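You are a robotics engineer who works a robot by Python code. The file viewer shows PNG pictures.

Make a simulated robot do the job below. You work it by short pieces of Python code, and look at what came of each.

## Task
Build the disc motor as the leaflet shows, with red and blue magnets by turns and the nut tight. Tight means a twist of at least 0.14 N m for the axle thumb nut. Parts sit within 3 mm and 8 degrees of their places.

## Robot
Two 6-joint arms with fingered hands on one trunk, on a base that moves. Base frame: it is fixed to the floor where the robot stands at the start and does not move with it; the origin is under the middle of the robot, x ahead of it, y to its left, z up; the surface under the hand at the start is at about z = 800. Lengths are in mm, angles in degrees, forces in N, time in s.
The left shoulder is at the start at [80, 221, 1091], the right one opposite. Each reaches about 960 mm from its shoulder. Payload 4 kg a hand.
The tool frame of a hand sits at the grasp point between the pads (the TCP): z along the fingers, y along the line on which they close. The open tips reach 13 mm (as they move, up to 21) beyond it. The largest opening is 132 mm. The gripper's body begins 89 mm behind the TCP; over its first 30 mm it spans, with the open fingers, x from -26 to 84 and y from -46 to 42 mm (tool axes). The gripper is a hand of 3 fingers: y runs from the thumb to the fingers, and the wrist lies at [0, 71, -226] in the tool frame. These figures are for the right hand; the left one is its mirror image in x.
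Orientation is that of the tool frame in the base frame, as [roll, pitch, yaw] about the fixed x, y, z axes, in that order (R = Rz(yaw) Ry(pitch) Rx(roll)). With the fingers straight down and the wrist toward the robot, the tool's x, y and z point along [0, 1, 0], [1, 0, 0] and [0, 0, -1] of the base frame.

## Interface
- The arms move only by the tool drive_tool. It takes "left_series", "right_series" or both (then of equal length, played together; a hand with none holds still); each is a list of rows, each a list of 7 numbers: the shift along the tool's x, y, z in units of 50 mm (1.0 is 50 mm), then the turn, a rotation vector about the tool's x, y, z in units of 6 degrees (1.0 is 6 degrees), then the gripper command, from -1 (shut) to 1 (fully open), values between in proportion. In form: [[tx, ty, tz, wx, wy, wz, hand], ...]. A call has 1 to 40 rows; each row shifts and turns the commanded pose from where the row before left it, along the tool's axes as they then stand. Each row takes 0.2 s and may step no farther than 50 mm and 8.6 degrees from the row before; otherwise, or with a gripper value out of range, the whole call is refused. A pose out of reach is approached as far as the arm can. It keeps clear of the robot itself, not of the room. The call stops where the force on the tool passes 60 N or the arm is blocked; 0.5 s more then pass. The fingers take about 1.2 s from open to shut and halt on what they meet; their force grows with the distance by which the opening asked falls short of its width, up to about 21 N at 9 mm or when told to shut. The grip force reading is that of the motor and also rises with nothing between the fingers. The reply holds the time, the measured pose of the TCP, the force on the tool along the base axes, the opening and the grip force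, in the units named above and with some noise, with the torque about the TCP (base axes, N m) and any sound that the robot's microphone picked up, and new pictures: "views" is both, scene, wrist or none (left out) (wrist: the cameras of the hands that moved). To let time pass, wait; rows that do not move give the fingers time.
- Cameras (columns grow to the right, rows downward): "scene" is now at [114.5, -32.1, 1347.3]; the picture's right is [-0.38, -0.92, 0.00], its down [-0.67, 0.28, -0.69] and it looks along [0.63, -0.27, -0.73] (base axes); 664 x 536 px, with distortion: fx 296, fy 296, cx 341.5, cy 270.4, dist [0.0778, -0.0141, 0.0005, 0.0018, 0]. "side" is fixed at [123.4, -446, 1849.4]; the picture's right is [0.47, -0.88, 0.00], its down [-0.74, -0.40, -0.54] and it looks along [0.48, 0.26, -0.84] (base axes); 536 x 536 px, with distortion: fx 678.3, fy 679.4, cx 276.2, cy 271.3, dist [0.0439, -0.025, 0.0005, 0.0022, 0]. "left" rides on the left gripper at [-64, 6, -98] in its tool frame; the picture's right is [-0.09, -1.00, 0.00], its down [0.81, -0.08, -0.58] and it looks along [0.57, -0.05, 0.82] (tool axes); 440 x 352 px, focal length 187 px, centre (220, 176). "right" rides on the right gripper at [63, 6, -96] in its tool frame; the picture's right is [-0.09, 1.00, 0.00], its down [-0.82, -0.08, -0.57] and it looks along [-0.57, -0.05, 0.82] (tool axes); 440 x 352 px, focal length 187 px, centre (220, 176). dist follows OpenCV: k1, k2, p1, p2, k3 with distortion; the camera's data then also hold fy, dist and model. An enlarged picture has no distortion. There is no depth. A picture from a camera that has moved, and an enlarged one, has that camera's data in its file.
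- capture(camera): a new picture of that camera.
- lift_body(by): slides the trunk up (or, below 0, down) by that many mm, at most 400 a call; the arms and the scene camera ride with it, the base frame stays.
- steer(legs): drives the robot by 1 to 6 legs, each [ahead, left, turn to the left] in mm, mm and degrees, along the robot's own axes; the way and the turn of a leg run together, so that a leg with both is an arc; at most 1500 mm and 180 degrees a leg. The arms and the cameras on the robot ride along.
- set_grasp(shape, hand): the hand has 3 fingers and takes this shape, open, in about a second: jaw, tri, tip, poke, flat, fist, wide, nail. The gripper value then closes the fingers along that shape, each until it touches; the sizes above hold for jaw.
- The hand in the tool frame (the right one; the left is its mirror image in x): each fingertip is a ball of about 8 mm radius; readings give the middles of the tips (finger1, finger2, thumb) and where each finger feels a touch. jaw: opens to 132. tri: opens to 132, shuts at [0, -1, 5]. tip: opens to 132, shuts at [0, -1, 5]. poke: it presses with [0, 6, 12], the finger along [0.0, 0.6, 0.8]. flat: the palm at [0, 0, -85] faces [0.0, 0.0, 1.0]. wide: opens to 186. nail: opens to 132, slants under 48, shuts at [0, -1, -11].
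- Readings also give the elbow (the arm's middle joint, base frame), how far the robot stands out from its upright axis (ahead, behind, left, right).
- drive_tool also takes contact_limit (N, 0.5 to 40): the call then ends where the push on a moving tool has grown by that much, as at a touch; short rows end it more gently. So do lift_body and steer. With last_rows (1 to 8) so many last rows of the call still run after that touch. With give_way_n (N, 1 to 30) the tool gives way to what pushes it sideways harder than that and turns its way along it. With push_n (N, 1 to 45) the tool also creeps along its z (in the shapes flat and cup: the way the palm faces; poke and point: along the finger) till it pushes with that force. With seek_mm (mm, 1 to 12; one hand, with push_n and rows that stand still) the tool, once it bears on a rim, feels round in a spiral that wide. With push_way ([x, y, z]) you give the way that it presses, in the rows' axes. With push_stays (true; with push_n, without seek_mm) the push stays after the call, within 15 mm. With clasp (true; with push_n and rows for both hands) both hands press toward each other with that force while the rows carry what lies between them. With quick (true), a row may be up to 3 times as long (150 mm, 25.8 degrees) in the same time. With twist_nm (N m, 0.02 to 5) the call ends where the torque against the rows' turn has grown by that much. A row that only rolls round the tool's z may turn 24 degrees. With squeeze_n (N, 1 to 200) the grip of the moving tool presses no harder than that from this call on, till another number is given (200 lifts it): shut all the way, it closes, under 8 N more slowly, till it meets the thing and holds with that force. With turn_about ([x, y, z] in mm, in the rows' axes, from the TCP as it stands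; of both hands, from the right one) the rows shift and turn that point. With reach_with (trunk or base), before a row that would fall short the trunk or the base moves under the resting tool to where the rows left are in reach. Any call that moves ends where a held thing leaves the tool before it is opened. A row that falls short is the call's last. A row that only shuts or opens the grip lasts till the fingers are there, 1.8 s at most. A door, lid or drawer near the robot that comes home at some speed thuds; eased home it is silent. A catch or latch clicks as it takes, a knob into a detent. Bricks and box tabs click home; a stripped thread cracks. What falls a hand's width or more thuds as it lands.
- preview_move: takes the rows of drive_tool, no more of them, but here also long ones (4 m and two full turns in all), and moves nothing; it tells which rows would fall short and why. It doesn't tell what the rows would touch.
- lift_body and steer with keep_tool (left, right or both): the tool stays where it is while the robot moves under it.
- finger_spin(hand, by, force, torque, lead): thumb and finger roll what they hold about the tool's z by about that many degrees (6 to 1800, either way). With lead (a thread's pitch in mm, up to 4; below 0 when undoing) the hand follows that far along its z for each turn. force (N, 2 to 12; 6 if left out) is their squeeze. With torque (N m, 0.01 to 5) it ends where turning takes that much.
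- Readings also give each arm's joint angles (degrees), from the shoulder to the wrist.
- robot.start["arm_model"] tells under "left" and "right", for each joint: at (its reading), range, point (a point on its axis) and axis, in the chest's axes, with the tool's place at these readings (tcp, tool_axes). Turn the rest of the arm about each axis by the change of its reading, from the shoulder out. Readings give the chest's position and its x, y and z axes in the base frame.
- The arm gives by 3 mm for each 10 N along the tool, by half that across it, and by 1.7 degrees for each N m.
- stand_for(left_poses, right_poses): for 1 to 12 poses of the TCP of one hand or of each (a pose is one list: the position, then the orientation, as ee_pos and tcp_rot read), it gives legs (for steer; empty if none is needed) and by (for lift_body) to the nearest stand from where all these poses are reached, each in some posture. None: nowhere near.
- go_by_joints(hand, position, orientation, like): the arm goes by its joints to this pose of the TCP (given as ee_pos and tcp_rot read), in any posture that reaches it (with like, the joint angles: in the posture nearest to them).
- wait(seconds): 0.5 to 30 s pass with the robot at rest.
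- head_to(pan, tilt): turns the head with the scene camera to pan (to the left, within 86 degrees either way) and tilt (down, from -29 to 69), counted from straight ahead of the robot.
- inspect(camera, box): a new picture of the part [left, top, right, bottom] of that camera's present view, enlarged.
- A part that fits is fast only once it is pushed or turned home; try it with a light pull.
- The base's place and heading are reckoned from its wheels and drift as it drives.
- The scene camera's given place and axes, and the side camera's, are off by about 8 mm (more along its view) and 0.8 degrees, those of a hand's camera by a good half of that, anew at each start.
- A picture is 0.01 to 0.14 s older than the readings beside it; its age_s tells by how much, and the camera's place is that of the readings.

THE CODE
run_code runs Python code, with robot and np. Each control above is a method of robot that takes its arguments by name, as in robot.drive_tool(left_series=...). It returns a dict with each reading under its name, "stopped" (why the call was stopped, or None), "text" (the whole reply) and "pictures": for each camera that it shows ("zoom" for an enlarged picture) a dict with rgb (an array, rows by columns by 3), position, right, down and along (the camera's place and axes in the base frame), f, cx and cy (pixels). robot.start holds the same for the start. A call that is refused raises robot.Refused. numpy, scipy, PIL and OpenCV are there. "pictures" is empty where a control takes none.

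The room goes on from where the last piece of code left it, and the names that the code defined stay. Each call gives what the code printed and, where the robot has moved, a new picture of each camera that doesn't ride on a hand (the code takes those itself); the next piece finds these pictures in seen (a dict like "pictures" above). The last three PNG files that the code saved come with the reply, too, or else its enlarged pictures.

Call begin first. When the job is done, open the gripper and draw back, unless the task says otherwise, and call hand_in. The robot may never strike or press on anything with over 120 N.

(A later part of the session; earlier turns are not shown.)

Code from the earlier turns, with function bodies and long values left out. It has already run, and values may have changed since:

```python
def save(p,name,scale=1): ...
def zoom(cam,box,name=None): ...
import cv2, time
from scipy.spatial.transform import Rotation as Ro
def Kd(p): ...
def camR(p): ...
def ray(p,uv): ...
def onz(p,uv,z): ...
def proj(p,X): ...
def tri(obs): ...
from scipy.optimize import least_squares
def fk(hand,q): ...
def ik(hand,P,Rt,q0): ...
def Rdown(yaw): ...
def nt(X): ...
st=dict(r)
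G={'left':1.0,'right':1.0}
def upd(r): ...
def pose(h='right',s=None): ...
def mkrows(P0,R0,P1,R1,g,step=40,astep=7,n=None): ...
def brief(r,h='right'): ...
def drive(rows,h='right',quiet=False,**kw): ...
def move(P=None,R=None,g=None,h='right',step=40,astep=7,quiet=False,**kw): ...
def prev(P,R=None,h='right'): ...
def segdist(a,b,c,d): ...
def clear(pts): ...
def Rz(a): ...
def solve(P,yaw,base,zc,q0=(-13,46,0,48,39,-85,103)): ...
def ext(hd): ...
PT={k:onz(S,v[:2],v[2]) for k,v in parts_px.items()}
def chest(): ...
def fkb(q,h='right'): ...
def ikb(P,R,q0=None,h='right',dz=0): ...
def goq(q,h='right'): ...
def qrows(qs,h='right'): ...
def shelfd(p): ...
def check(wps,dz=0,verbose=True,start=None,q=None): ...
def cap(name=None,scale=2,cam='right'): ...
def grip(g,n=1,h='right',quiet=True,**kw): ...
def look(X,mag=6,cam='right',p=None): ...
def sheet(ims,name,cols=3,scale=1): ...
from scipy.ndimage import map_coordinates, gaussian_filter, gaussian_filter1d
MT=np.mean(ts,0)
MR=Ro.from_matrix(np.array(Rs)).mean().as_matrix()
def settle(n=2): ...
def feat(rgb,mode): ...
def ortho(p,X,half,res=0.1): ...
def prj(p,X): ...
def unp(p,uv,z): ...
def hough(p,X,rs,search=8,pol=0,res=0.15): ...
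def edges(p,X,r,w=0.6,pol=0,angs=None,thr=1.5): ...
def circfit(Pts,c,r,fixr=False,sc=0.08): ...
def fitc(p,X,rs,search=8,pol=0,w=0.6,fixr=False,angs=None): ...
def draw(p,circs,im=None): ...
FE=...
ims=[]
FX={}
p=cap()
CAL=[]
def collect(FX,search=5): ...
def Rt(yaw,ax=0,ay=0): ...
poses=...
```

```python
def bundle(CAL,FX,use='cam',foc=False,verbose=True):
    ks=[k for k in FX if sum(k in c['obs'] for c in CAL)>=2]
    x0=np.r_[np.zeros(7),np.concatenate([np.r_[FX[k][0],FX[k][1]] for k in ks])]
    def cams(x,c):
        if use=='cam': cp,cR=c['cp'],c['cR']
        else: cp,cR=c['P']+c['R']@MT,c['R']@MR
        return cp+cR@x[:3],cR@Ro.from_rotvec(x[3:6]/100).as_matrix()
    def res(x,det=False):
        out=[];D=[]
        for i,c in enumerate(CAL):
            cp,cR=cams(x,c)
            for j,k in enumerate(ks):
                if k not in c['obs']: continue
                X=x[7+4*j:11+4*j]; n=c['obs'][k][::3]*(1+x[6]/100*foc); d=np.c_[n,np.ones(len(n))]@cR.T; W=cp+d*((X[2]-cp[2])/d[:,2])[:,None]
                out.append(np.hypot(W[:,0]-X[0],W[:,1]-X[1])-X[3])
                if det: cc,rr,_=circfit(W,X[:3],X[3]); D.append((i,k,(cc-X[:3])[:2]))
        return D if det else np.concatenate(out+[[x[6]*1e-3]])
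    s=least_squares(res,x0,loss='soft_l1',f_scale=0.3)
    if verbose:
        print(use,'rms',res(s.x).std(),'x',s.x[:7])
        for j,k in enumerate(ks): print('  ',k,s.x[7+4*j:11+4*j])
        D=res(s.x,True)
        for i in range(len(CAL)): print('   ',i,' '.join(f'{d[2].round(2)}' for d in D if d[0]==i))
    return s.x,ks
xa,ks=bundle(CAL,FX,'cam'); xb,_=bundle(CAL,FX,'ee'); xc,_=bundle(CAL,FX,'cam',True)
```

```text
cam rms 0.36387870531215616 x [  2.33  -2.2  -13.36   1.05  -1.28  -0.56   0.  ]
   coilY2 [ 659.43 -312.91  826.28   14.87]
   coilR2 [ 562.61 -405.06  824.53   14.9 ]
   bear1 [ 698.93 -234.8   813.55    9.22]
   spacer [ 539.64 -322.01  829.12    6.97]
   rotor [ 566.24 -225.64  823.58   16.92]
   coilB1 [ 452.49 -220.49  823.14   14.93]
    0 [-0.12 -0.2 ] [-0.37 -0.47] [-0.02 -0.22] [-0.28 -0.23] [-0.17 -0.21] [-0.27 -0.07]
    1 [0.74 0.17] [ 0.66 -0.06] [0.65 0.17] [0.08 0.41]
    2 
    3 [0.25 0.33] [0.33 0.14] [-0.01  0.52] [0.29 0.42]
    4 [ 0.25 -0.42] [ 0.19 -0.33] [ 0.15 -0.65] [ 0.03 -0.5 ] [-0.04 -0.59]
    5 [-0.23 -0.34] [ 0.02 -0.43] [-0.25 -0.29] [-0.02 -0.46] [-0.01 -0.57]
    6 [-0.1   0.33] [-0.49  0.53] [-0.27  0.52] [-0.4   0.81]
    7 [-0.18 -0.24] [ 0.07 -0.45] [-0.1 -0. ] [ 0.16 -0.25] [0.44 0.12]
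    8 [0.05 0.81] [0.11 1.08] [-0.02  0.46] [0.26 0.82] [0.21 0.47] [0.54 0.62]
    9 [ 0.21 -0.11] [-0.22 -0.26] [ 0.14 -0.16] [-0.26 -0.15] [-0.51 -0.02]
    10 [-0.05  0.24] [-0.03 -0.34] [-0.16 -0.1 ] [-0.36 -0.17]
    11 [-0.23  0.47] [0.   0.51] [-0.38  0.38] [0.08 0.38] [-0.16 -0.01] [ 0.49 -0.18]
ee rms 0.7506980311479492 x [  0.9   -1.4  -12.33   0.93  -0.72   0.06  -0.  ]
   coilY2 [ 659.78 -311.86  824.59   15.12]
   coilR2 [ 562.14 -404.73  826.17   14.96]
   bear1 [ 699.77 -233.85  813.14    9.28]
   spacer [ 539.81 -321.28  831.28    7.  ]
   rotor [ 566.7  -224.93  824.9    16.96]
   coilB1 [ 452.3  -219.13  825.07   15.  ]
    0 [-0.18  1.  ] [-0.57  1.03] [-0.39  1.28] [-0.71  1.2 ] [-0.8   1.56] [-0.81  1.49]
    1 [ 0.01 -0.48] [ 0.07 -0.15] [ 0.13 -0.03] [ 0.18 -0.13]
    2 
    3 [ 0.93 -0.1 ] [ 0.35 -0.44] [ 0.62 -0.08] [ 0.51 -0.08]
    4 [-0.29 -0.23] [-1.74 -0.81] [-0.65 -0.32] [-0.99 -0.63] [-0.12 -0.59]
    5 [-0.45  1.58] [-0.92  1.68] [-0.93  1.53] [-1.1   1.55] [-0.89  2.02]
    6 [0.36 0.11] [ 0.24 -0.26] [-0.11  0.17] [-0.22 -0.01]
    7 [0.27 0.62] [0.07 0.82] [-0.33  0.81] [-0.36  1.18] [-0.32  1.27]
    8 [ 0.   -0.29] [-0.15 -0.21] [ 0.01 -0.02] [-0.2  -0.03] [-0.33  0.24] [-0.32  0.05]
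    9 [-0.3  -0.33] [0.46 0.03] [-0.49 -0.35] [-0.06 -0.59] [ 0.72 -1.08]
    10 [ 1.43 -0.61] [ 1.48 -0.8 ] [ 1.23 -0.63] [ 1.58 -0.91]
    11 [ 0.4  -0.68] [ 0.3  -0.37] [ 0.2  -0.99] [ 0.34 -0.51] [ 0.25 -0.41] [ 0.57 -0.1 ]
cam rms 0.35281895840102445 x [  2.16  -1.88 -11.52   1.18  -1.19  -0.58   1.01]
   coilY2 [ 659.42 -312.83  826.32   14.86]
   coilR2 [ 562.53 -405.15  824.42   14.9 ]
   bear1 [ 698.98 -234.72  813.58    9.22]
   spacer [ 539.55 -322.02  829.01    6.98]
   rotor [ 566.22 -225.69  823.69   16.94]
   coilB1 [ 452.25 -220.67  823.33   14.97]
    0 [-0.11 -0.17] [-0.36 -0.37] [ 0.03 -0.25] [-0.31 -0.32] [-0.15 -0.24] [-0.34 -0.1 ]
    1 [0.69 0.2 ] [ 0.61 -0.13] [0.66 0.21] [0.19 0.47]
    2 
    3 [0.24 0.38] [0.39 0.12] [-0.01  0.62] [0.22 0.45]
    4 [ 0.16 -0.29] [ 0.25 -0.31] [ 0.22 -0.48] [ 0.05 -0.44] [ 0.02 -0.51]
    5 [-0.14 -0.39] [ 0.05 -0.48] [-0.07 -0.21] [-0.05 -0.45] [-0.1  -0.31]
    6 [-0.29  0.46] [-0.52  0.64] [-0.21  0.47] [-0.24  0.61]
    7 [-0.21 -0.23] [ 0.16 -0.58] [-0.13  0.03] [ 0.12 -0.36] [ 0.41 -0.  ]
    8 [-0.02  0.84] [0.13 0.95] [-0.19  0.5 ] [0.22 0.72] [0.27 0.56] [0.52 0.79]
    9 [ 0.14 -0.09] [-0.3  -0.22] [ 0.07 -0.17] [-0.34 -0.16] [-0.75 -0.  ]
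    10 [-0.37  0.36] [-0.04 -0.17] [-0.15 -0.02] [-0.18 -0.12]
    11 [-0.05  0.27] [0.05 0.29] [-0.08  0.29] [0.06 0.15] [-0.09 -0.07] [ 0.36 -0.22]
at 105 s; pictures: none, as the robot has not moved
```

```python
HE=xa[:6].copy()
def fix(p):
    if p.get('fixed'): return p
    cR=camR(p); R=cR@Ro.from_rotvec(HE[3:6]/100).as_matrix()
    q=dict(p); q.update(position=p['position']+cR@HE[:3],right=R[:,0],down=R[:,1],along=R[:,2],fixed=True,raw=(p['position'],cR)); return q
def cap(name=None,scale=2,cam='right'):
    p=robot.capture(camera=cam)['pictures'][cam]
    if name: save(p,name,scale)
    return fix(p) if cam=='right' else p
def look(X,mag=6,cam='right',p=None):
    p=p or cap(cam=cam); u,v=proj(p,X)[0]; H,W=p['rgb'].shape[:2]
    w,h=W/mag/2,H/mag/2; u=min(max(u,w),W-w); v=min(max(v,h),H-h)
    q=zoom(cam,[float(u-w),float(v-h),float(u+w),float(v+h)]); return fix(q) if cam=='right' else q
# mount from all readings
MT=np.mean([c['R'].T@(c['cp']-c['P']) for c in CAL],0); MR=Ro.from_matrix(np.array([c['R'].T@c['cR'] for c in CAL])).mean().as_matrix(); print(MT,MR.round(4).tolist())
print([np.degrees(Ro.from_matrix(MR.T@c['R'].T@c['cR']).as_rotvec()).round(2).tolist() for c in CAL])
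PC=np.array([700,-4,0.])
for dz in (0,-100,-170,-230):
  for yaw in (-45,-30,-15,0,15,30):
    s=''
    for P in (PC+[0,0,835],PC+[0,45,825],PC+[-40,25,825],PC+[45,0,825],PC+[0,0,920]):
        q,e,pts=ikb(P,Rdown(yaw),(15,45,0,70,35,-95,130),dz=dz); s+=f' | {e:.0f} c{min(clear(pts))} J6 {q[5]:.0f} el {q[3]:.0f}'
    print(1389+dz,yaw,s,pts[3].round())
```

```text
[ 62.98   5.98 -96.44] [[-0.093, -0.8144, -0.5728], [0.9957, -0.0762, -0.0533], [-0.0002, -0.5753, 0.818]]
[[-0.01, 0.06, 0.03], [-0.08, -0.16, -0.13], [-0.01, -0.06, 0.12], [-0.05, 0.01, 0.01], [-0.03, -0.07, -0.12], [0.04, -0.01, -0.04], [0.06, 0.07, 0.11], [0.06, 0.07, 0.03], [-0.05, -0.06, 0.05], [-0.14, -0.06, 0.12], [0.02, 0.12, 0.03], [0.19, 0.07, -0.21]]
1389 -45  | 0 c59 J6 -56 el 60 | 0 c28 J6 -50 el 52 | 0 c33 J6 -56 el 67 | 0 c70 J6 -47 el 40 | 0 c72 J6 -69 el 74 [ 333. -176. 1091.]
1389 -30  | 0 c70 J6 -61 el 57 | 0 c39 J6 -55 el 48 | 0 c45 J6 -61 el 64 | 0 c83 J6 -52 el 33 | 0 c82 J6 -73 el 71 [ 343. -179. 1098.]
1389 -15  | 0 c79 J6 -68 el 52 | 0 c49 J6 -61 el 42 | 0 c54 J6 -68 el 60 | 0 c107 J6 -53 el 12 | 0 c91 J6 -80 el 66 [ 357. -180. 1109.]
1389 0  | 0 c86 J6 -75 el 44 | 0 c60 J6 -67 el 31 | 0 c59 J6 -75 el 54 | 11 c112 J6 -61 el 12 | 0 c98 J6 -87 el 61 [ 373. -178. 1123.]
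1389 15  | 0 c92 J6 -80 el 33 | 4 c82 J6 -69 el 12 | 0 c61 J6 -83 el 47 | 22 c115 J6 -69 el 12 | 0 c104 J6 -94 el 54 [ 390. -174. 1142.]
1389 30  | 3 c110 J6 -81 el 12 | 15 c84 J6 -76 el 12 | 0 c62 J6 -89 el 37 | 33 c116 J6 -76 el 12 | 0 c110 J6 -100 el 45 [ 408. -168. 1166.]
1289 -45  | 0 c72 J6 -71 el 75 | 0 c46 J6 -66 el 69 | 0 c46 J6 -71 el 81 | 0 c83 J6 -64 el 61 | 0 c58 J6 -82 el 83 [ 355. -168. 1011.]
1289 -30  | 0 c82 J6 -75 el 72 | 0 c56 J6 -70 el 66 | 0 c58 J6 -75 el 79 | 0 c91 J6 -69 el 57 | 0 c70 J6 -86 el 80 [ 364. -172. 1017.]
1289 -15  | 0 c91 J6 -82 el 68 | 0 c63 J6 -76 el 62 | 0 c68 J6 -81 el 76 | 0 c96 J6 -75 el 51 | 0 c79 J6 -91 el 76 [ 375. -174. 1027.]
1289 0  | 0 c95 J6 -89 el 63 | 0 c67 J6 -83 el 56 | 0 c74 J6 -88 el 71 | 0 c97 J6 -81 el 43 | 0 c85 J6 -98 el 71 [ 388. -174. 1040.]
1289 15  | 0 c95 J6 -96 el 56 | 0 c66 J6 -90 el 48 | 0 c76 J6 -96 el 65 | 0 c96 J6 -86 el 29 | 0 c87 J6 -105 el 65 [ 401. -171. 1056.]
1289 30  | 0 c90 J6 -102 el 48 | 0 c59 J6 -95 el 37 | 0 c73 J6 -103 el 59 | 6 c104 J6 -87 el 12 | 0 c87 J6 -112 el 59 [ 414. -166. 1075.]
1219 -45  | 0 c82 J6 -80 el 82 | 0 c59 J6 -76 el 76 | 0 c56 J6 -81 el 88 | 0 c96 J6 -74 el 69 | 0 c60 J6 -91 el 86 [ 377. -159.  964.]
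1219 -30  | 0 c94 J6 -84 el 79 | 0 c69 J6 -80 el 74 | 0 c68 J6 -85 el 86 | 0 c105 J6 -78 el 65 | 0 c73 J6 -94 el 84 [ 385. -164.  971.]
1219 -15  | 0 c102 J6 -90 el 75 | 0 c77 J6 -85 el 70 | 0 c78 J6 -90 el 82 | 0 c111 J6 -84 el 60 | 0 c83 J6 -99 el 80 [ 395. -167.  981.]
1219 0  | 0 c107 J6 -96 el 70 | 0 c81 J6 -91 el 64 | 0 c86 J6 -96 el 78 | 0 c112 J6 -90 el 53 | 0 c89 J6 -104 el 75 [ 406. -168.  994.]
1219 15  | 0 c108 J6 -103 el 64 | 0 c82 J6 -98 el 58 | 0 c89 J6 -104 el 73 | 0 c107 J6 -96 el 44 | 0 c91 J6 -111 el 69 [ 417. -166. 1009.]
1219 30  | 0 c104 J6 -110 el 57 | 0 c76 J6 -105 el 49 | 0 c87 J6 -111 el 67 | 0 c97 J6 -101 el 32 | 13 c90 J6 -115 el 62 [ 427. -162. 1027.]
1159 -45  | 0 c92 J6 -88 el 85 | 0 c71 J6 -83 el 80 | 0 c65 J6 -89 el 92 | 0 c108 J6 -81 el 73 | 0 c67 J6 -97 el 88 [ 398. -151.  932.]
1159 -30  | 0 c104 J6 -91 el 83 | 0 c81 J6 -87 el 78 | 0 c78 J6 -92 el 90 | 0 c117 J6 -85 el 70 | 0 c80 J6 -100 el 85 [ 406. -157.  938.]
1159 -15  | 0 c113 J6 -96 el 79 | 0 c90 J6 -91 el 74 | 0 c89 J6 -97 el 86 | 0 c122 J6 -90 el 65 | 0 c90 J6 -104 el 81 [ 414. -161.  948.]
1159 0  | 0 c119 J6 -102 el 74 | 0 c94 J6 -97 el 69 | 0 c96 J6 -103 el 82 | 0 c123 J6 -96 el 59 | 0 c97 J6 -109 el 76 [ 423. -162.  961.]
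1159 15  | 0 c120 J6 -109 el 68 | 0 c94 J6 -104 el 62 | 0 c100 J6 -109 el 77 | 0 c119 J6 -102 el 51 | 2 c100 J6 -115 el 71 [ 432. -161.  976.]
1159 30  | 4 c116 J6 -115 el 61 | 0 c88 J6 -110 el 55 | 6 c101 J6 -115 el 71 | 0 c110 J6 -108 el 41 | 32 c103 J6 -115 el 63 [ 440. -160.  991.]
at 105 s; pictures: none, as the robot has not moved
```

```python
def campose():
    p=cap(); cp,cR=p['raw']; R=cR@MR.T; return cp-R@MT,R
check([([690,-140,935],Rdown(-25))])
r=move([690,-140,935],Rdown(-25),step=30,astep=5)
r=upd(robot.lift_body(by=-200,keep_tool='right')); brief(r); print(r['chest position'],r['right_joint angles'],r['left_ee_pos'],r['right_elbow'])
upd(robot.head_to(pan=-30,tilt=35))
p=cap('a.png')
```

```text
{'err': 0.0, 'leaf': 177.0, 'hand': 161.6, 'shelf': 183.9, 'elbz': 1041.2, 'marg': 19.9, 'wall': 134.2} [ 33.  28.   0.  82.  33. -88. 126.]
t 107.3 pos [689.6, -139.8, 935.9] rot [-179.9, -0.1, -25.0] F [0.5, 0.4, 0.2] M [-0.04, 0.01, 0.01] w 132.2 gf 0.1 stop None
t 110.7 pos [689.4, -140.2, 936.2] rot [-179.8, -0.2, -25.1] F [-0.3, 0.7, 0.6] M [0.0, -0.01, -0.01] w 132.2 gf 0.1 stop None
[-81.3, -135.3, 1189.9] [33.7, 42.1, 0.0, 94.9, 36.0, -109.4, 141.2] [-280.1, 614.1, 788.1] [395.5, -231.4, 937.7]
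at 112 s; pictures: scene, side, a.png
```

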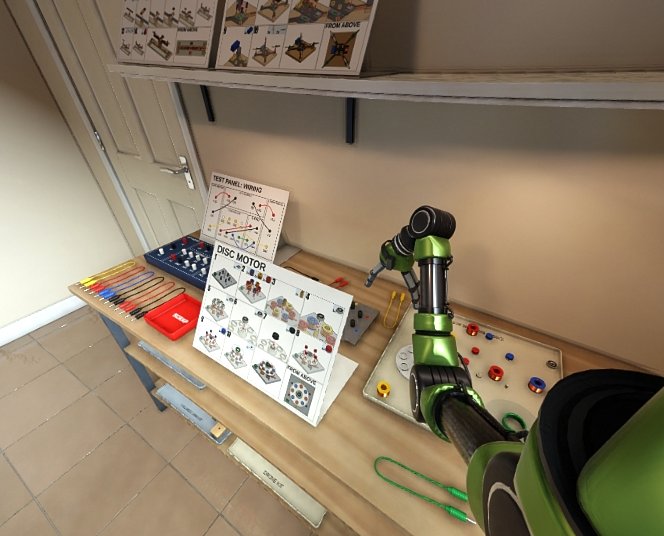

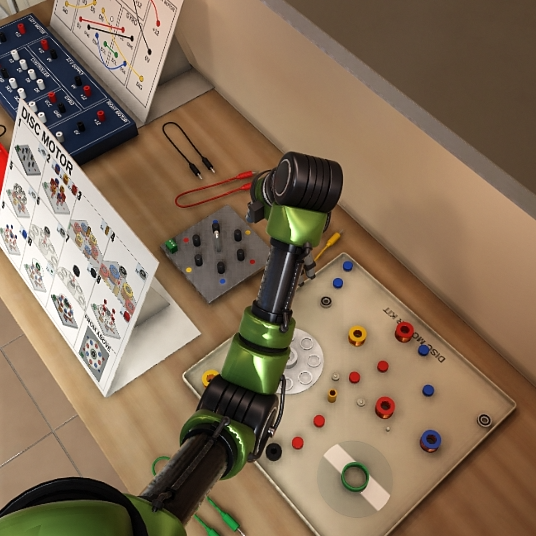

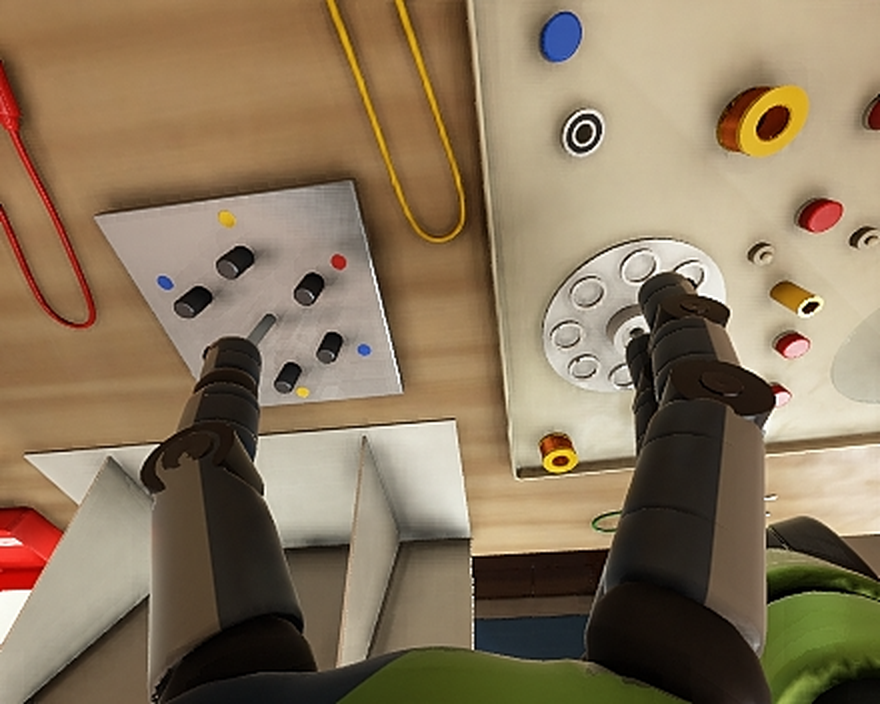

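```python
V1=look([700,0,815],2.5)
check([([685,-10,930],Rdown(-15))])
r=move([685,-10,930],Rdown(-15),step=20,astep=5); settle()
V2=look([700,0,815],2.0); save(V2,'a.png',2)
```

```text
{'err': 0.0, 'leaf': 84.0, 'hand': 107.2, 'shelf': 211.3, 'elbz': 942.0, 'marg': 7.2, 'wall': 153.9} [  21.   46.    0.   86.   34. -104.  140.]
t 113.9 pos [683.2, -11.6, 928.5] rot [179.6, 0.1, -15.2] F [-0.1, 0.0, -0.7] M [-0.02, -0.01, -0.04] w 132.2 gf 0.0 stop None
at 114 s; pictures: scene, side, a.png
```

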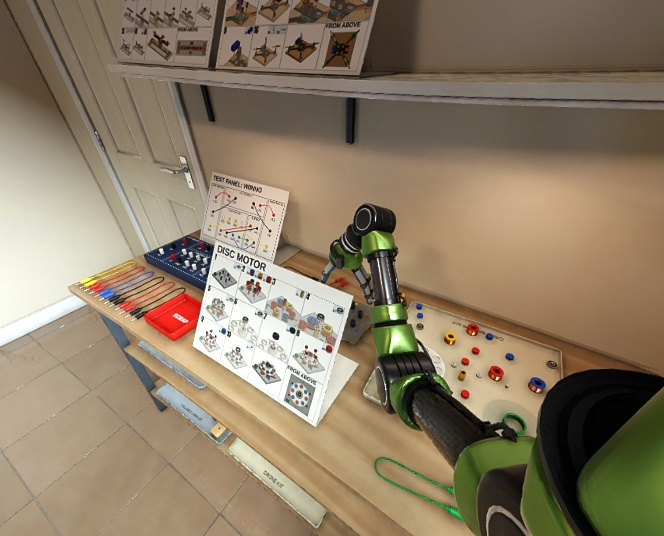

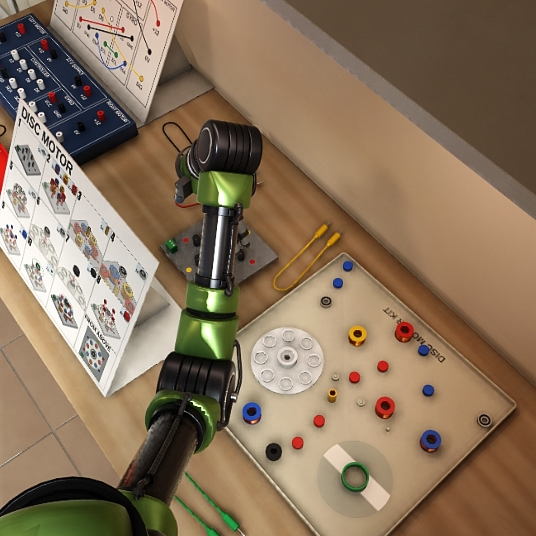

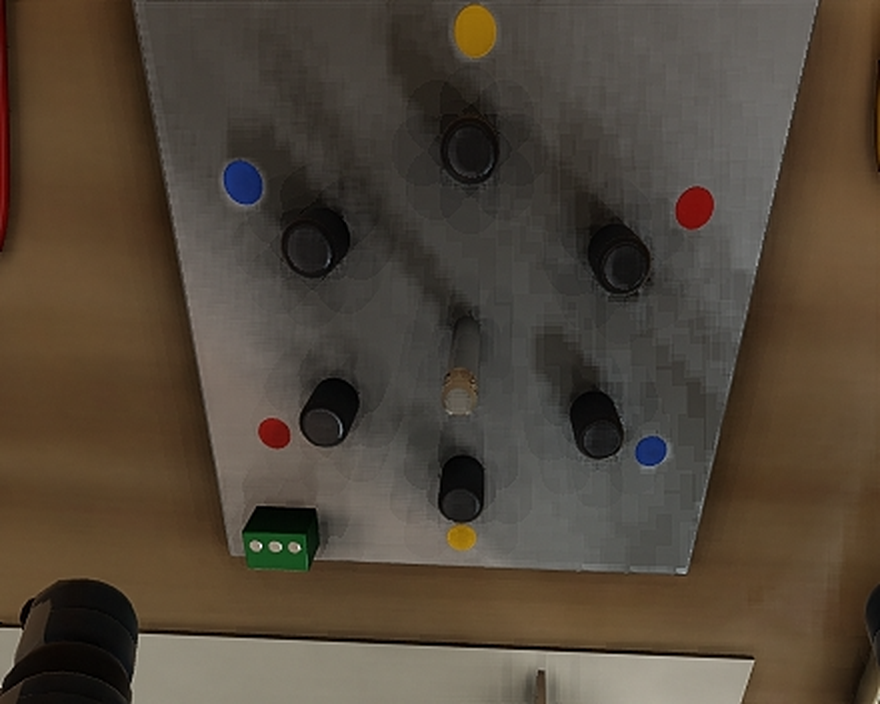

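```python
dpx=dict(Yf=(476,31),Bl=(243,182),Rl=(274,433),Yn=(461,537),Br=(651,451),Rr=(695,207))
DX={}
for k,uv in dpx.items():
    X=unp(V2,np.array([uv])/2-.5,815)[0]; q=look(X,6); f=fitc(q,X,np.arange(3.5,6,.25),3); DX[k]=(f['c'],f['r'],0); print(k,f['c'],f['r'],f['n'],f['rms'])
def collect(FX,search=5,minn=85):
    settle(3); p=cap(); P,R=pose(); rec=dict(P=P,R=R,cp=p['raw'][0],cR=p['raw'][1],obs={},q=st['right_joint angles'],ch=chest()); s=''
    for k,(c,r,pol) in FX.items():
        u,v=prj(p,c)[0]
        if (c-p['position'])@p['along']<30 or not(12<u<428 and 12<v<300): continue
        mag=min(6,max(2,352/(187*(2*r+2*search+8)/((c-p['position'])@p['along']))))
        q=look(c,mag,p=p); f=fitc(q,c,r*np.array([.95,.975,1,1.025,1.05]),search,pol)
        if f and f['n']>minn and f['rms']<0.085:
            rec['obs'][k]=np.c_[(f['uv'][:,0]+.5-q['cx'])/q['f'],(f['uv'][:,1]+.5-q['cy'])/q['f']]; s+=f" {k}{(f['c']-c)[:2].round(1)}"
    print(s); CAL.append(rec); return p
posesP=[([685,-10,930],Rt(-15)),([650,-30,905],Rt(-15)),([670,-20,905],Rt(15)),([700,-20,905],Rt(-40)),([735,-20,905],Rt(-15)),([710,-10,910],Rt(-15,0,12)),([690,-60,915],Rt(-15,10,-5))]
for w in posesP: check([w])
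```

```text
Yf [764.9  -36.55 815.  ] 4.890669727804494 118 0.03816601394287754
Bl [757.23  30.96 815.  ] 4.96976018890483 120 0.02494028373367623
Rl [695.02  57.75 815.  ] 4.9617619446292744 118 0.03162150739943144
Yn [640.94  17.2  815.  ] 4.9276632271975345 106 0.04815691345723253
Br [648.84 -49.95 815.  ] 4.940975518757331 120 0.032265359975771006
Rr [710.69 -76.82 815.  ] 4.936709222808257 120 0.017172317184071466
{'err': 0.0, 'leaf': 84.0, 'hand': 106.7, 'shelf': 217.1, 'elbz': 956.2, 'marg': 10.7, 'wall': 187.4} [  21.   46.    0.   86.   34. -104.  140.]
{'err': 0.0, 'leaf': 87.0, 'hand': 85.1, 'shelf': 232.1, 'elbz': 921.4, 'marg': 8.6, 'wall': 200.3} [  22.   39.    0.   95.   34. -106.  140.]
{'err': 5.0, 'leaf': 91.0, 'hand': 108.3, 'shelf': 224.9, 'elbz': 955.5, 'marg': 0.0, 'wall': 191.2} [  23.   46.    0.   80.   46. -115.  117.]
{'err': 0.0, 'leaf': 81.0, 'hand': 111.5, 'shelf': 231.0, 'elbz': 938.9, 'marg': 15.3, 'wall': 169.5} [ 20.  42.   0.  88.  19. -94. 157.]
{'err': 0.0, 'leaf': 97.0, 'hand': 132.2, 'shelf': 227.6, 'elbz': 966.2, 'marg': 13.9, 'wall': 137.4} [ 23.  50.   0.  72.  34. -98. 133.]
{'err': 0.0, 'leaf': 73.0, 'hand': 104.8, 'shelf': 230.8, 'elbz': 935.8, 'marg': 14.3, 'wall': 185.7} [ 19.  42.   0.  89.  26. -96. 132.]
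{'err': 0.0, 'leaf': 120.0, 'hand': 126.2, 'shelf': 229.8, 'elbz': 937.3, 'marg': 11.7, 'wall': 153.9} [  30.   42.    0.   87.   48. -102.  138.]
at 114 s; pictures: 239_zoom.png, 241_zoom.png, 243_zoom.png
```

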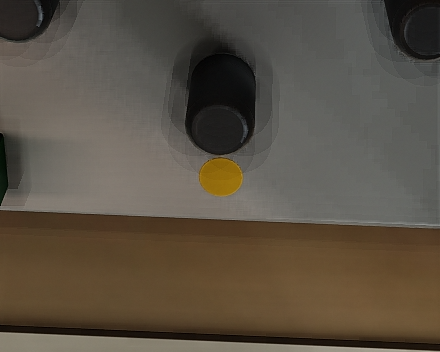

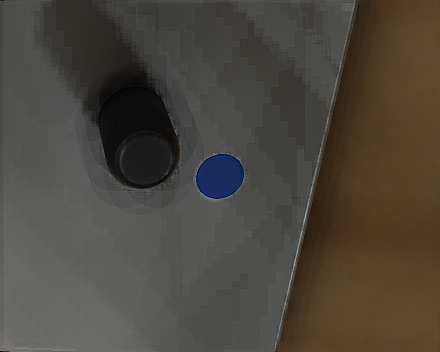

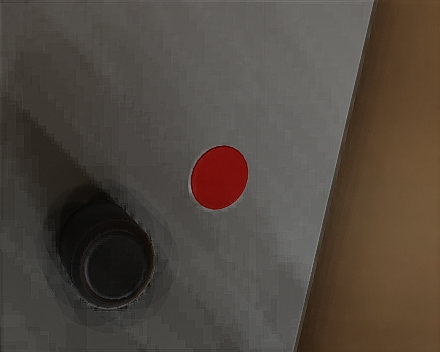

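```python
c=np.mean([v[0] for v in DX.values()],0); print(c,[ (z,unp(V2,np.array([[460,399]])/2-.5,z)[0].round(1)) for z in (865,875,885)])
posesP[2]=([680,-20,905],Rt(8)); posesP[5]=([710,-20,910],Rt(-15,0,10))
VP=[]
for P,R in posesP:
    r=move(P,R,step=15,astep=4,quiet=True)
    if r['stopped']: print(r['stopped']); break
    p=collect(DX,3); VP.append([look([703,-10,835],2.6,p=p),look([703,-10,868],6,p=p)])
sheet([v[0] for v in VP[:6]],'a.png'); sheet([v[1] for v in VP[:6]],'b.png')
```

```text
[702.94  -9.57 815.  ] [(865, array([700. ,  -8.9, 865. ])), (875, array([703. , -10.6, 875. ])), (885, array([706. , -12.3, 885. ]))]
 Yf[-1.4 -0.4] Bl[-1.5 -0.2] Rl[-1.8 -0.1] Yn[-2.  -0.3] Br[-1.8 -0.6] Rr[-1.5 -0.6]
 Bl[-1.   0.4] Rl[-0.7  0.4] Yn[-0.6  0.5] Br[-0.7  0.7] Rr[-0.9  0.9]
 Yf[ 1.1 -0.8] Bl[ 1.1 -0.9] Rl[ 1.  -0.8] Yn[ 1.  -0.8] Br[ 1.1 -0.8] Rr[ 1.1 -0.7]
 Yf[-0.9 -0.3] Bl[-1.  -0.4] Rl[-0.9 -0.6] Br[-0.8 -0.6] Rr[-0.9 -0.5]
 Yf[ 0.4 -0.5] Bl[ 0.3 -1.1] Rl[ 0.8 -1.3] Br[ 1.5 -0.5] Rr[ 1.  -0.3]
 Yf[ 0.4 -1.1] Bl[ 0.4 -1.4] Rl[ 0.6 -1.6] Yn[ 0.9 -1.4] Br[ 0.9 -1.1] Rr[ 0.7 -0.9]
 Yf[ 0.1 -1.5] Bl[ 0.2 -1.6] Yn[ 0.6 -1.7] Br[ 0.4 -1.6] Rr[ 0.2 -1.6]
at 130 s; pictures: scene, side, a.png, b.png
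```

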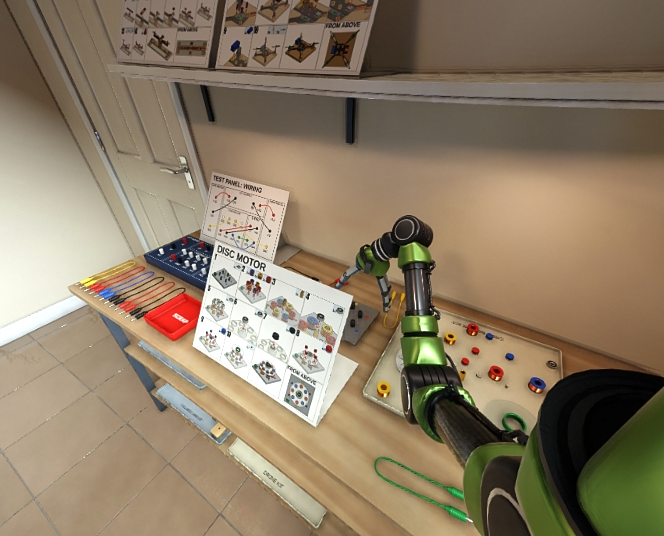

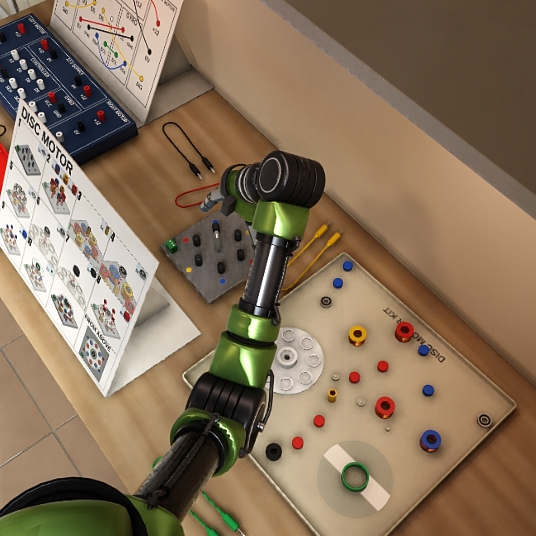

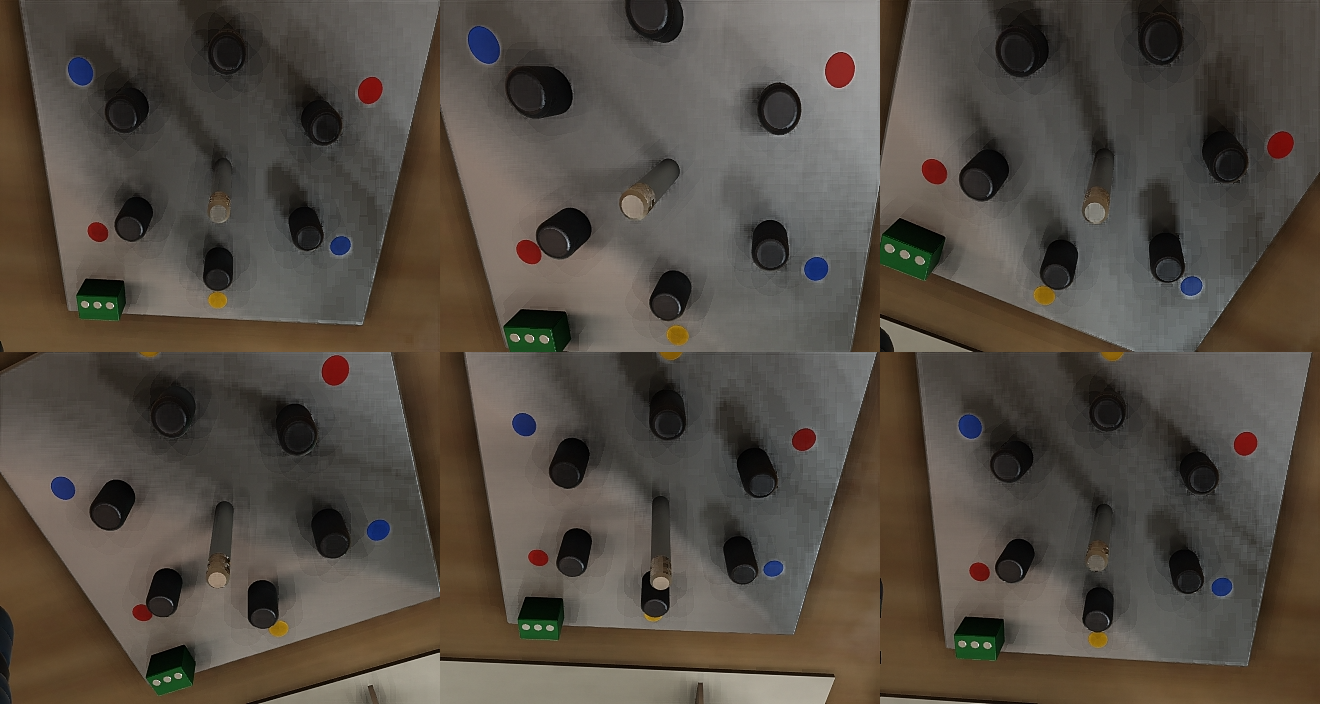

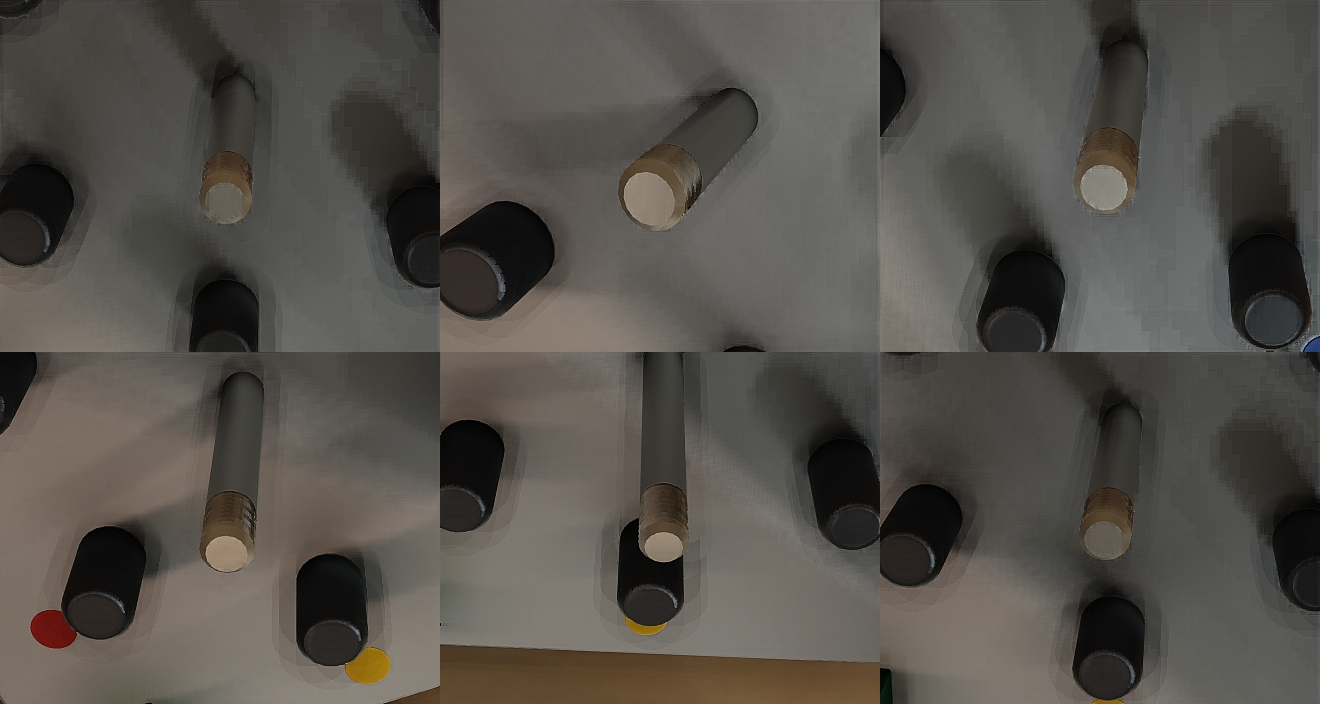

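```python
DK=['Yf','Bl','Rl','Yn','Br','Rr']; RD=68.0
PL=np.array([703,-10,815.]); PA=np.degrees(np.arctan2(-36.55-17.2,764.9-640.94)); print(PA)
def dotpos(k,rad=None): a=np.radians(PA+60*DK.index(k)); return PL+(rad or RD)*np.array([np.cos(a),np.sin(a),0])
def pnp(rec,foc=1.0,ret=False):
    cp=rec['cp']+rec['cR']@HE[:3]; cR=rec['cR']@Ro.from_rotvec(HE[3:]/100).as_matrix()
    def res(x):
        R=Ro.from_rotvec(x[3:6]/100).as_matrix()@cR; c=cp+x[:3]; o=[]
        for k,n in rec['obs'].items():
            X=dotpos(k); d=np.c_[n*foc,np.ones(len(n))]@R.T; W=c+d*((X[2]-c[2])/d[:,2])[:,None]; o.append(np.hypot(W[:,0]-X[0],W[:,1]-X[1])-x[6])
        return np.concatenate(o)
    s=least_squares(res,np.r_[np.zeros(6),5],loss='soft_l1',f_scale=.05)
    return cp+s.x[:3],Ro.from_rotvec(s.x[3:6]/100).as_matrix()@cR,s.x,res(s.x).std()
for foc in (0.99,1.0,1.01):
  print(foc)
  for rec in CAL[12:]:
    c,R,x,e=pnp(rec,foc); print('  ',x[:3],np.degrees(x[3:6]/100),x[6].round(3),round(e,4))
```

```text
-23.4419222445333
0.99
   [3.89 0.85 1.72] [-0.35  0.28 -0.1 ] 4.968 0.0675
   [ 3.   -1.04  3.19] [-0.21  0.31 -0.07] 4.976 0.0606
   [1.4  1.92 2.12] [-0.44  0.32 -0.03] 4.97 0.0667
   [ 3.59 -0.29  2.64] [-0.23  0.47 -0.09] 4.972 0.0617
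   [3.08 0.56 3.57] [-0.32  0.45 -0.05] 4.989 0.055
   [2.38 1.16 3.63] [-0.27  0.44 -0.08] 4.971 0.0539
   [2.78 0.62 2.74] [-0.2   0.4   0.04] 4.983 0.0627
1.0
   [2.92 1.23 0.08] [-0.34  0.3  -0.11] 4.969 0.0547
   [ 2.12 -0.03  2.06] [-0.39  0.31 -0.03] 4.976 0.0319
   [0.34 1.94 0.72] [-0.46  0.31 -0.03] 4.974 0.0507
   [2.9  0.49 1.02] [-0.23  0.49 -0.07] 4.976 0.0553
   [1.89 0.99 1.84] [-0.32  0.43 -0.05] 4.988 0.0443
   [1.37 1.63 1.75] [-0.3   0.38 -0.08] 4.973 0.057
   [1.92 1.59 1.42] [-0.28  0.45  0.07] 4.983 0.063
1.01
   [ 2.03  1.64 -1.54] [-0.35  0.34 -0.1 ] 4.974 0.093
   [1.2  0.98 0.96] [-0.58  0.3   0.02] 4.977 0.0681
   [-0.69  2.03 -0.6 ] [-0.49  0.29 -0.02] 4.982 0.0944
   [ 2.29  1.38 -0.5 ] [-0.26  0.52 -0.04] 4.98 0.0888
   [0.75 1.41 0.14] [-0.33  0.42 -0.06] 4.988 0.0708
   [ 0.38  2.09 -0.09] [-0.33  0.33 -0.08] 4.976 0.0743
   [1.1  2.56 0.17] [-0.36  0.5   0.1 ] 4.985 0.0898
at 130 s; pictures: none, as the robot has not moved
```

```python
tk=list(ks); 
def bundle2(CAL,tiltsig=0.3):
    recs=[c for c in CAL if len(c['obs'])>=3]
    x0=np.r_[HE,0,0, PL,PA,RD, 825, np.concatenate([xa[7+4*j:11+4*j] for j in range(len(tk))]),np.zeros(6*len(recs))]
    o=14+4*len(tk)
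    def res(x):
        Wt=Ro.from_rotvec([x[6]/100,x[7]/100,0]).as_matrix(); O=np.array([650,-150,820.]); out=[]
        F={}
        for j,k in enumerate(tk):
            F[k]=x[14+4*j:18+4*j].copy()
            if k.startswith('coil'): out.append([(F[k][2]-x[13])/0.02,(F[k][3]-14.97)/0.1])
        for i,k in enumerate(DK):
            a=np.radians(x[11]+60*i); F[k]=np.r_[x[8:11]+x[12]*np.array([np.cos(a),np.sin(a),0]),4.975]
        for i,c in enumerate(recs):
            d=x[o+6*i:o+6*i+6]; out.append(np.r_[d[:3]/0.7,d[3:]/0.15])
            cp=O+Wt@(c['cp']+c['cR']@x[:3]+d[:3]-O); cR=Wt@Ro.from_rotvec(d[3:]/100).as_matrix()@c['cR']@Ro.from_rotvec(x[3:6]/100).as_matrix()
            for k,n in c['obs'].items():
                X=F[k]; n=n[::6]; dd=np.c_[n,np.ones(len(n))]@cR.T; W=cp+dd*((X[2]-cp[2])/dd[:,2])[:,None]
                out.append((np.hypot(W[:,0]-X[0],W[:,1]-X[1])-X[3])/0.12)
        out.append(x[6:8]/tiltsig); return np.concatenate(out)
    s=least_squares(res,x0); x=s.x; C=np.linalg.inv(s.jac.T@s.jac); sd=np.sqrt(np.diag(C))
    print('HE',x[:6],'sd',sd[:6]);print('tilt deg',np.degrees(x[6:8]/100),'plate',x[8:13],sd[8:13],'coilz',x[13],'rms',s.fun.std())
    for j,k in enumerate(tk): print('  ',k,x[14+4*j:18+4*j])
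    print(x[o:].reshape(-1,6)); return x
xx=bundle2(CAL)
```

```text
HE [  0.51  -2.91 -13.64   0.6   -0.76  -0.01] sd [0.7  0.94 1.08 0.12 0.16 0.21]
tilt deg [-0.04  0.01] plate [702.37  -9.56 813.38 -23.49  68.03] [0.76 0.72 1.28 0.14 0.06] coilz 825.4228453366933 rms 0.4126507370693341
   coilY2 [ 659.76 -312.46  825.42   14.91]
   coilR2 [ 562.68 -404.62  825.42   14.9 ]
   bear1 [ 699.29 -234.49  812.66    9.2 ]
   spacer [ 540.13 -321.6   830.39    6.95]
   rotor [ 566.73 -225.52  824.42   16.89]
   coilB1 [ 453.72 -220.42  825.42   14.88]
[[ 0.15  0.25 -0.23  0.02 -0.05  0.04]
 [-0.79 -0.06 -0.22 -0.06 -0.04  0.11]
 [-0.48 -0.08 -0.37 -0.   -0.04  0.1 ]
 [-0.36  1.   -0.29  0.06  0.02 -0.21]
 [ 0.06  0.57  0.21 -0.08 -0.01  0.  ]
 [ 0.19 -0.47  0.07  0.02 -0.03 -0.03]
 [ 0.35  0.13 -0.18  0.02  0.04  0.11]
 [ 0.31 -0.77  0.93  0.04  0.04  0.23]
 [-0.07 -0.01 -0.55  0.05  0.    0.04]
 [-0.16  0.24  0.13 -0.01 -0.09 -0.19]
 [ 0.81 -0.8   0.51  0.07  0.13 -0.16]
 [ 0.95  0.1  -1.1  -0.03 -0.18 -0.1 ]
 [ 0.22 -1.18  0.8  -0.09 -0.09  0.02]
 [-0.98  0.47 -0.47 -0.02  0.09  0.03]
 [ 0.4  -0.02 -0.21 -0.14 -0.02 -0.06]
 [-0.07 -0.26  0.59  0.04  0.06 -0.03]
 [-0.49  0.45  0.36  0.03  0.04  0.06]
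 [-0.04  0.44  0.03  0.06  0.09  0.05]]
at 130 s; pictures: none, as the robot has not moved
```

```python
HE=xx[:6].copy(); PL=xx[8:11].copy(); PA=xx[11]
for j,k in enumerate(tk): FX[k]=(xx[14+4*j:17+4*j].copy(),xx[17+4*j],FX[k][2])
def dots(p=None,keys=DK,search=2.5):
    p=p or cap(); obs={}
    for k in keys:
        c=dotpos(k); u,v=prj(p,c)[0]
        if not(10<u<430 and 10<v<330): continue
        q=look(c,6,p=p); f=fitc(q,c,[4.975],search,0)
        if f and f['n']>70 and f['rms']<0.07 and abs(f['r']-4.975)<0.15: obs[k]=f['c']-c
    return obs
r=move([690,-20,905],Rt(-15),step=15,astep=4,quiet=True); settle(3)
def shift(d,n=1,tail=2,**kw):
    R=pose()[1]; row=[*(R.T@np.array(d,float)/50/n),0,0,0,G['right']]
    return drive([[float(x) for x in row]]*n+[[0,0,0,0,0,0,G['right']]]*tail,quiet=kw.pop('quiet',True),**kw)
def truepos():
    p=cap(); o=dots(p,['Bl','Rr','Br']); cp,cR=p['raw']; R=cR@MR.T; P=cp-R@MT
    return P,P-np.mean(list(o.values()),0),pose()[0]
a=truepos()
for d in ([0,0,0],[.5,0,0],[.5,0,0],[1,0,0],[-.5,0,0],[-.5,0,0],[-1,0,0],[0,.5,0],[0,.5,0],[0,1,0],[0,-.5,0],[0,-.5,0],[0,-1,0],[0,0,10],[0,0,-10],[0,0,-5]):
    shift(d); b=truepos(); print(d,'cam',b[0]-a[0],'true',(b[1]-a[1])[:2],'ee',b[2]-a[2]); a=b
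save(cap()['rgb'],'a.png')
```

```text
[0, 0, 0] cam [0.03 0.02 0.09] true [0.01 0.02] ee [0.  0.  0.1]
[0.5, 0, 0] cam [-0.06  0.56  1.05] true [ 1.24 -0.28] ee [ 1.6  0.1 -0.4]
[0.5, 0, 0] cam [ 0.02 -0.    0.09] true [-0.02  0.01] ee [0.  0.  0.1]
[1, 0, 0] cam [ 2.03 -1.06  1.05] true [2.04 0.  ] ee [ 0.6  0.1 -0.2]
[-0.5, 0, 0] cam [-0.08 -0.   -0.01] true [-0.07  0.02] ee [0. 0. 0.]
[-0.5, 0, 0] cam [-0.01 -0.    0.  ] true [0.01 0.01] ee [0. 0. 0.]
[-1, 0, 0] cam [-0.66  1.06 -0.35] true [-1.37  0.33] ee [-0.8 -0.6 -1.4]
[0, 0.5, 0] cam [ 0.11 -0.17  0.3 ] true [ 0.14 -0.16] ee [ 0.1 -0.2  0.3]
[0, 0.5, 0] cam [-1.11  0.71 -1.8 ] true [-1.21  0.87] ee [-0.4  2.1  0.8]
[0, 1, 0] cam [1.14 1.04 0.49] true [0.86 0.84] ee [-0.4  1.6 -0.3]
[0, -0.5, 0] cam [-0.09 -0.1   0.1 ] true [-0.01 -0.05] ee [-0.1 -0.1  0.1]
[0, -0.5, 0] cam [-0.3  -0.21  0.29] true [-0.28 -0.24] ee [-0.2 -0.2  0.3]
[0, -1, 0] cam [-0.96  0.06 -0.57] true [-0.06 -1.15] ee [ 0.6 -1.9 -0.8]
[0, 0, 10] cam [ 1.32 -0.6   9.92] true [ 0.54 -0.35] ee [ 0.6 -1.4  8.9]
[0, 0, -10] cam [ -1.74  -1.46 -10.49] true [-0.74 -0.22] ee [-0.1  1.  -9. ]
[0, 0, -5] cam [ 0.78  1.6  -4.16] true [-0.17  0.73] ee [-2.4  0.8 -4.4]
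at 143 s; pictures: scene, side, a.png
```

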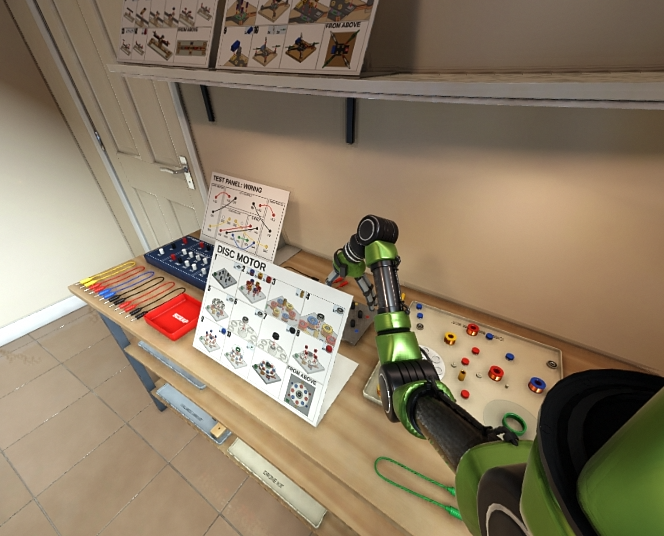

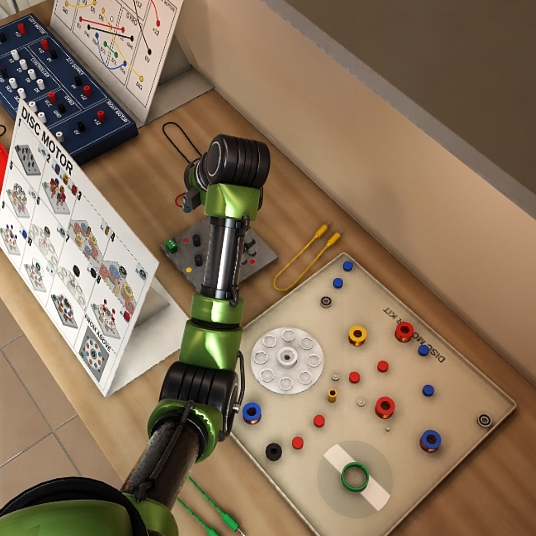

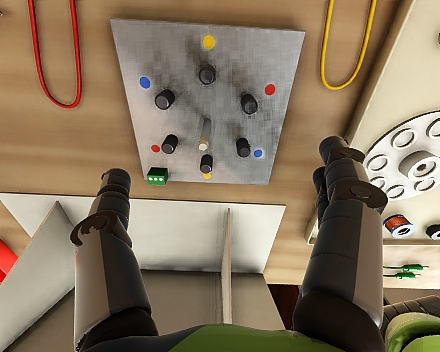

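```python
def truecam(rec,q):
    c,R,x,e=pnp(rec); q=dict(q); q.update(position=c,right=R[:,0],down=R[:,1],along=R[:,2]); return q
TV_=[[truecam(rec,q) for q in v] for rec,v in zip(CAL[12:],VP)]
# axle top by triangulation of hand-picked centres
obs=[(TV_[0][1],(224,202)),(TV_[1][1],(649-440,199)),(TV_[2][1],(1104-880,187)),(TV_[3][1],(228,552-352)),(TV_[4][1],(664-440,547-352)),(TV_[5][1],(1104-880,540-352))]
X,e=tri(obs); print('axle top',X,e,X-PL)
for i in (1,2,3): f=fitc(TV_[i][1],X,np.arange(2,3.4,.1),0.8); print(f['c'],f['r'],f['n'])
obs=[(TV_[0][0],(217,275)),(TV_[1][0],(667-440,302)),(TV_[2][0],(1057-880,273)),(TV_[3][0],(163,602-352)),(TV_[5][0],(1097-880,616-352))]
X,e=tri(obs); print('post top',X,e,X-PL,np.hypot(*(X-PL)[:2]))
RP=np.hypot(*(X-PL)[:2]); HP=X[2]-PL[2]
ims=[]
for i in (1,3,4):
    q=TV_[i][1]; c=[(PL+[0,0,h],4) for h in (0,46,48,59)]
    for k in DK: c+=[(dotpos(k,RP),6.5),(dotpos(k,RP)+[0,0,HP],5,(255,0,0)),(dotpos(k,RP)+[0,0,HP-2],6.5)]
    ims.append(cv2.resize(draw(q,c),None,fx=1.5,fy=1.5))
sheet(ims,'a.png',2)
```

```text
axle top [702.29  -9.49 872.45] [0.19873815667449685, 0.07816816872615494, 0.10056072113915451, 0.21555173822049528, 0.11734487468553054, 0.10361026030389124] [-0.08  0.06 59.08]
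[702.32  -9.45 872.45] 2.9721842180783495 113
[702.26  -9.56 872.45] 2.970902091577193 120
[702.26  -9.34 872.45] 2.962829101484853 120
post top [699.33  -8.99 904.4 ] [4.152306351301473, 16.789189819417167, 6.553939255071012, 19.38313487584066, 1.6139061752667152] [-3.04  0.57 91.03] 3.091452870919496
at 143 s; pictures: a.png
```

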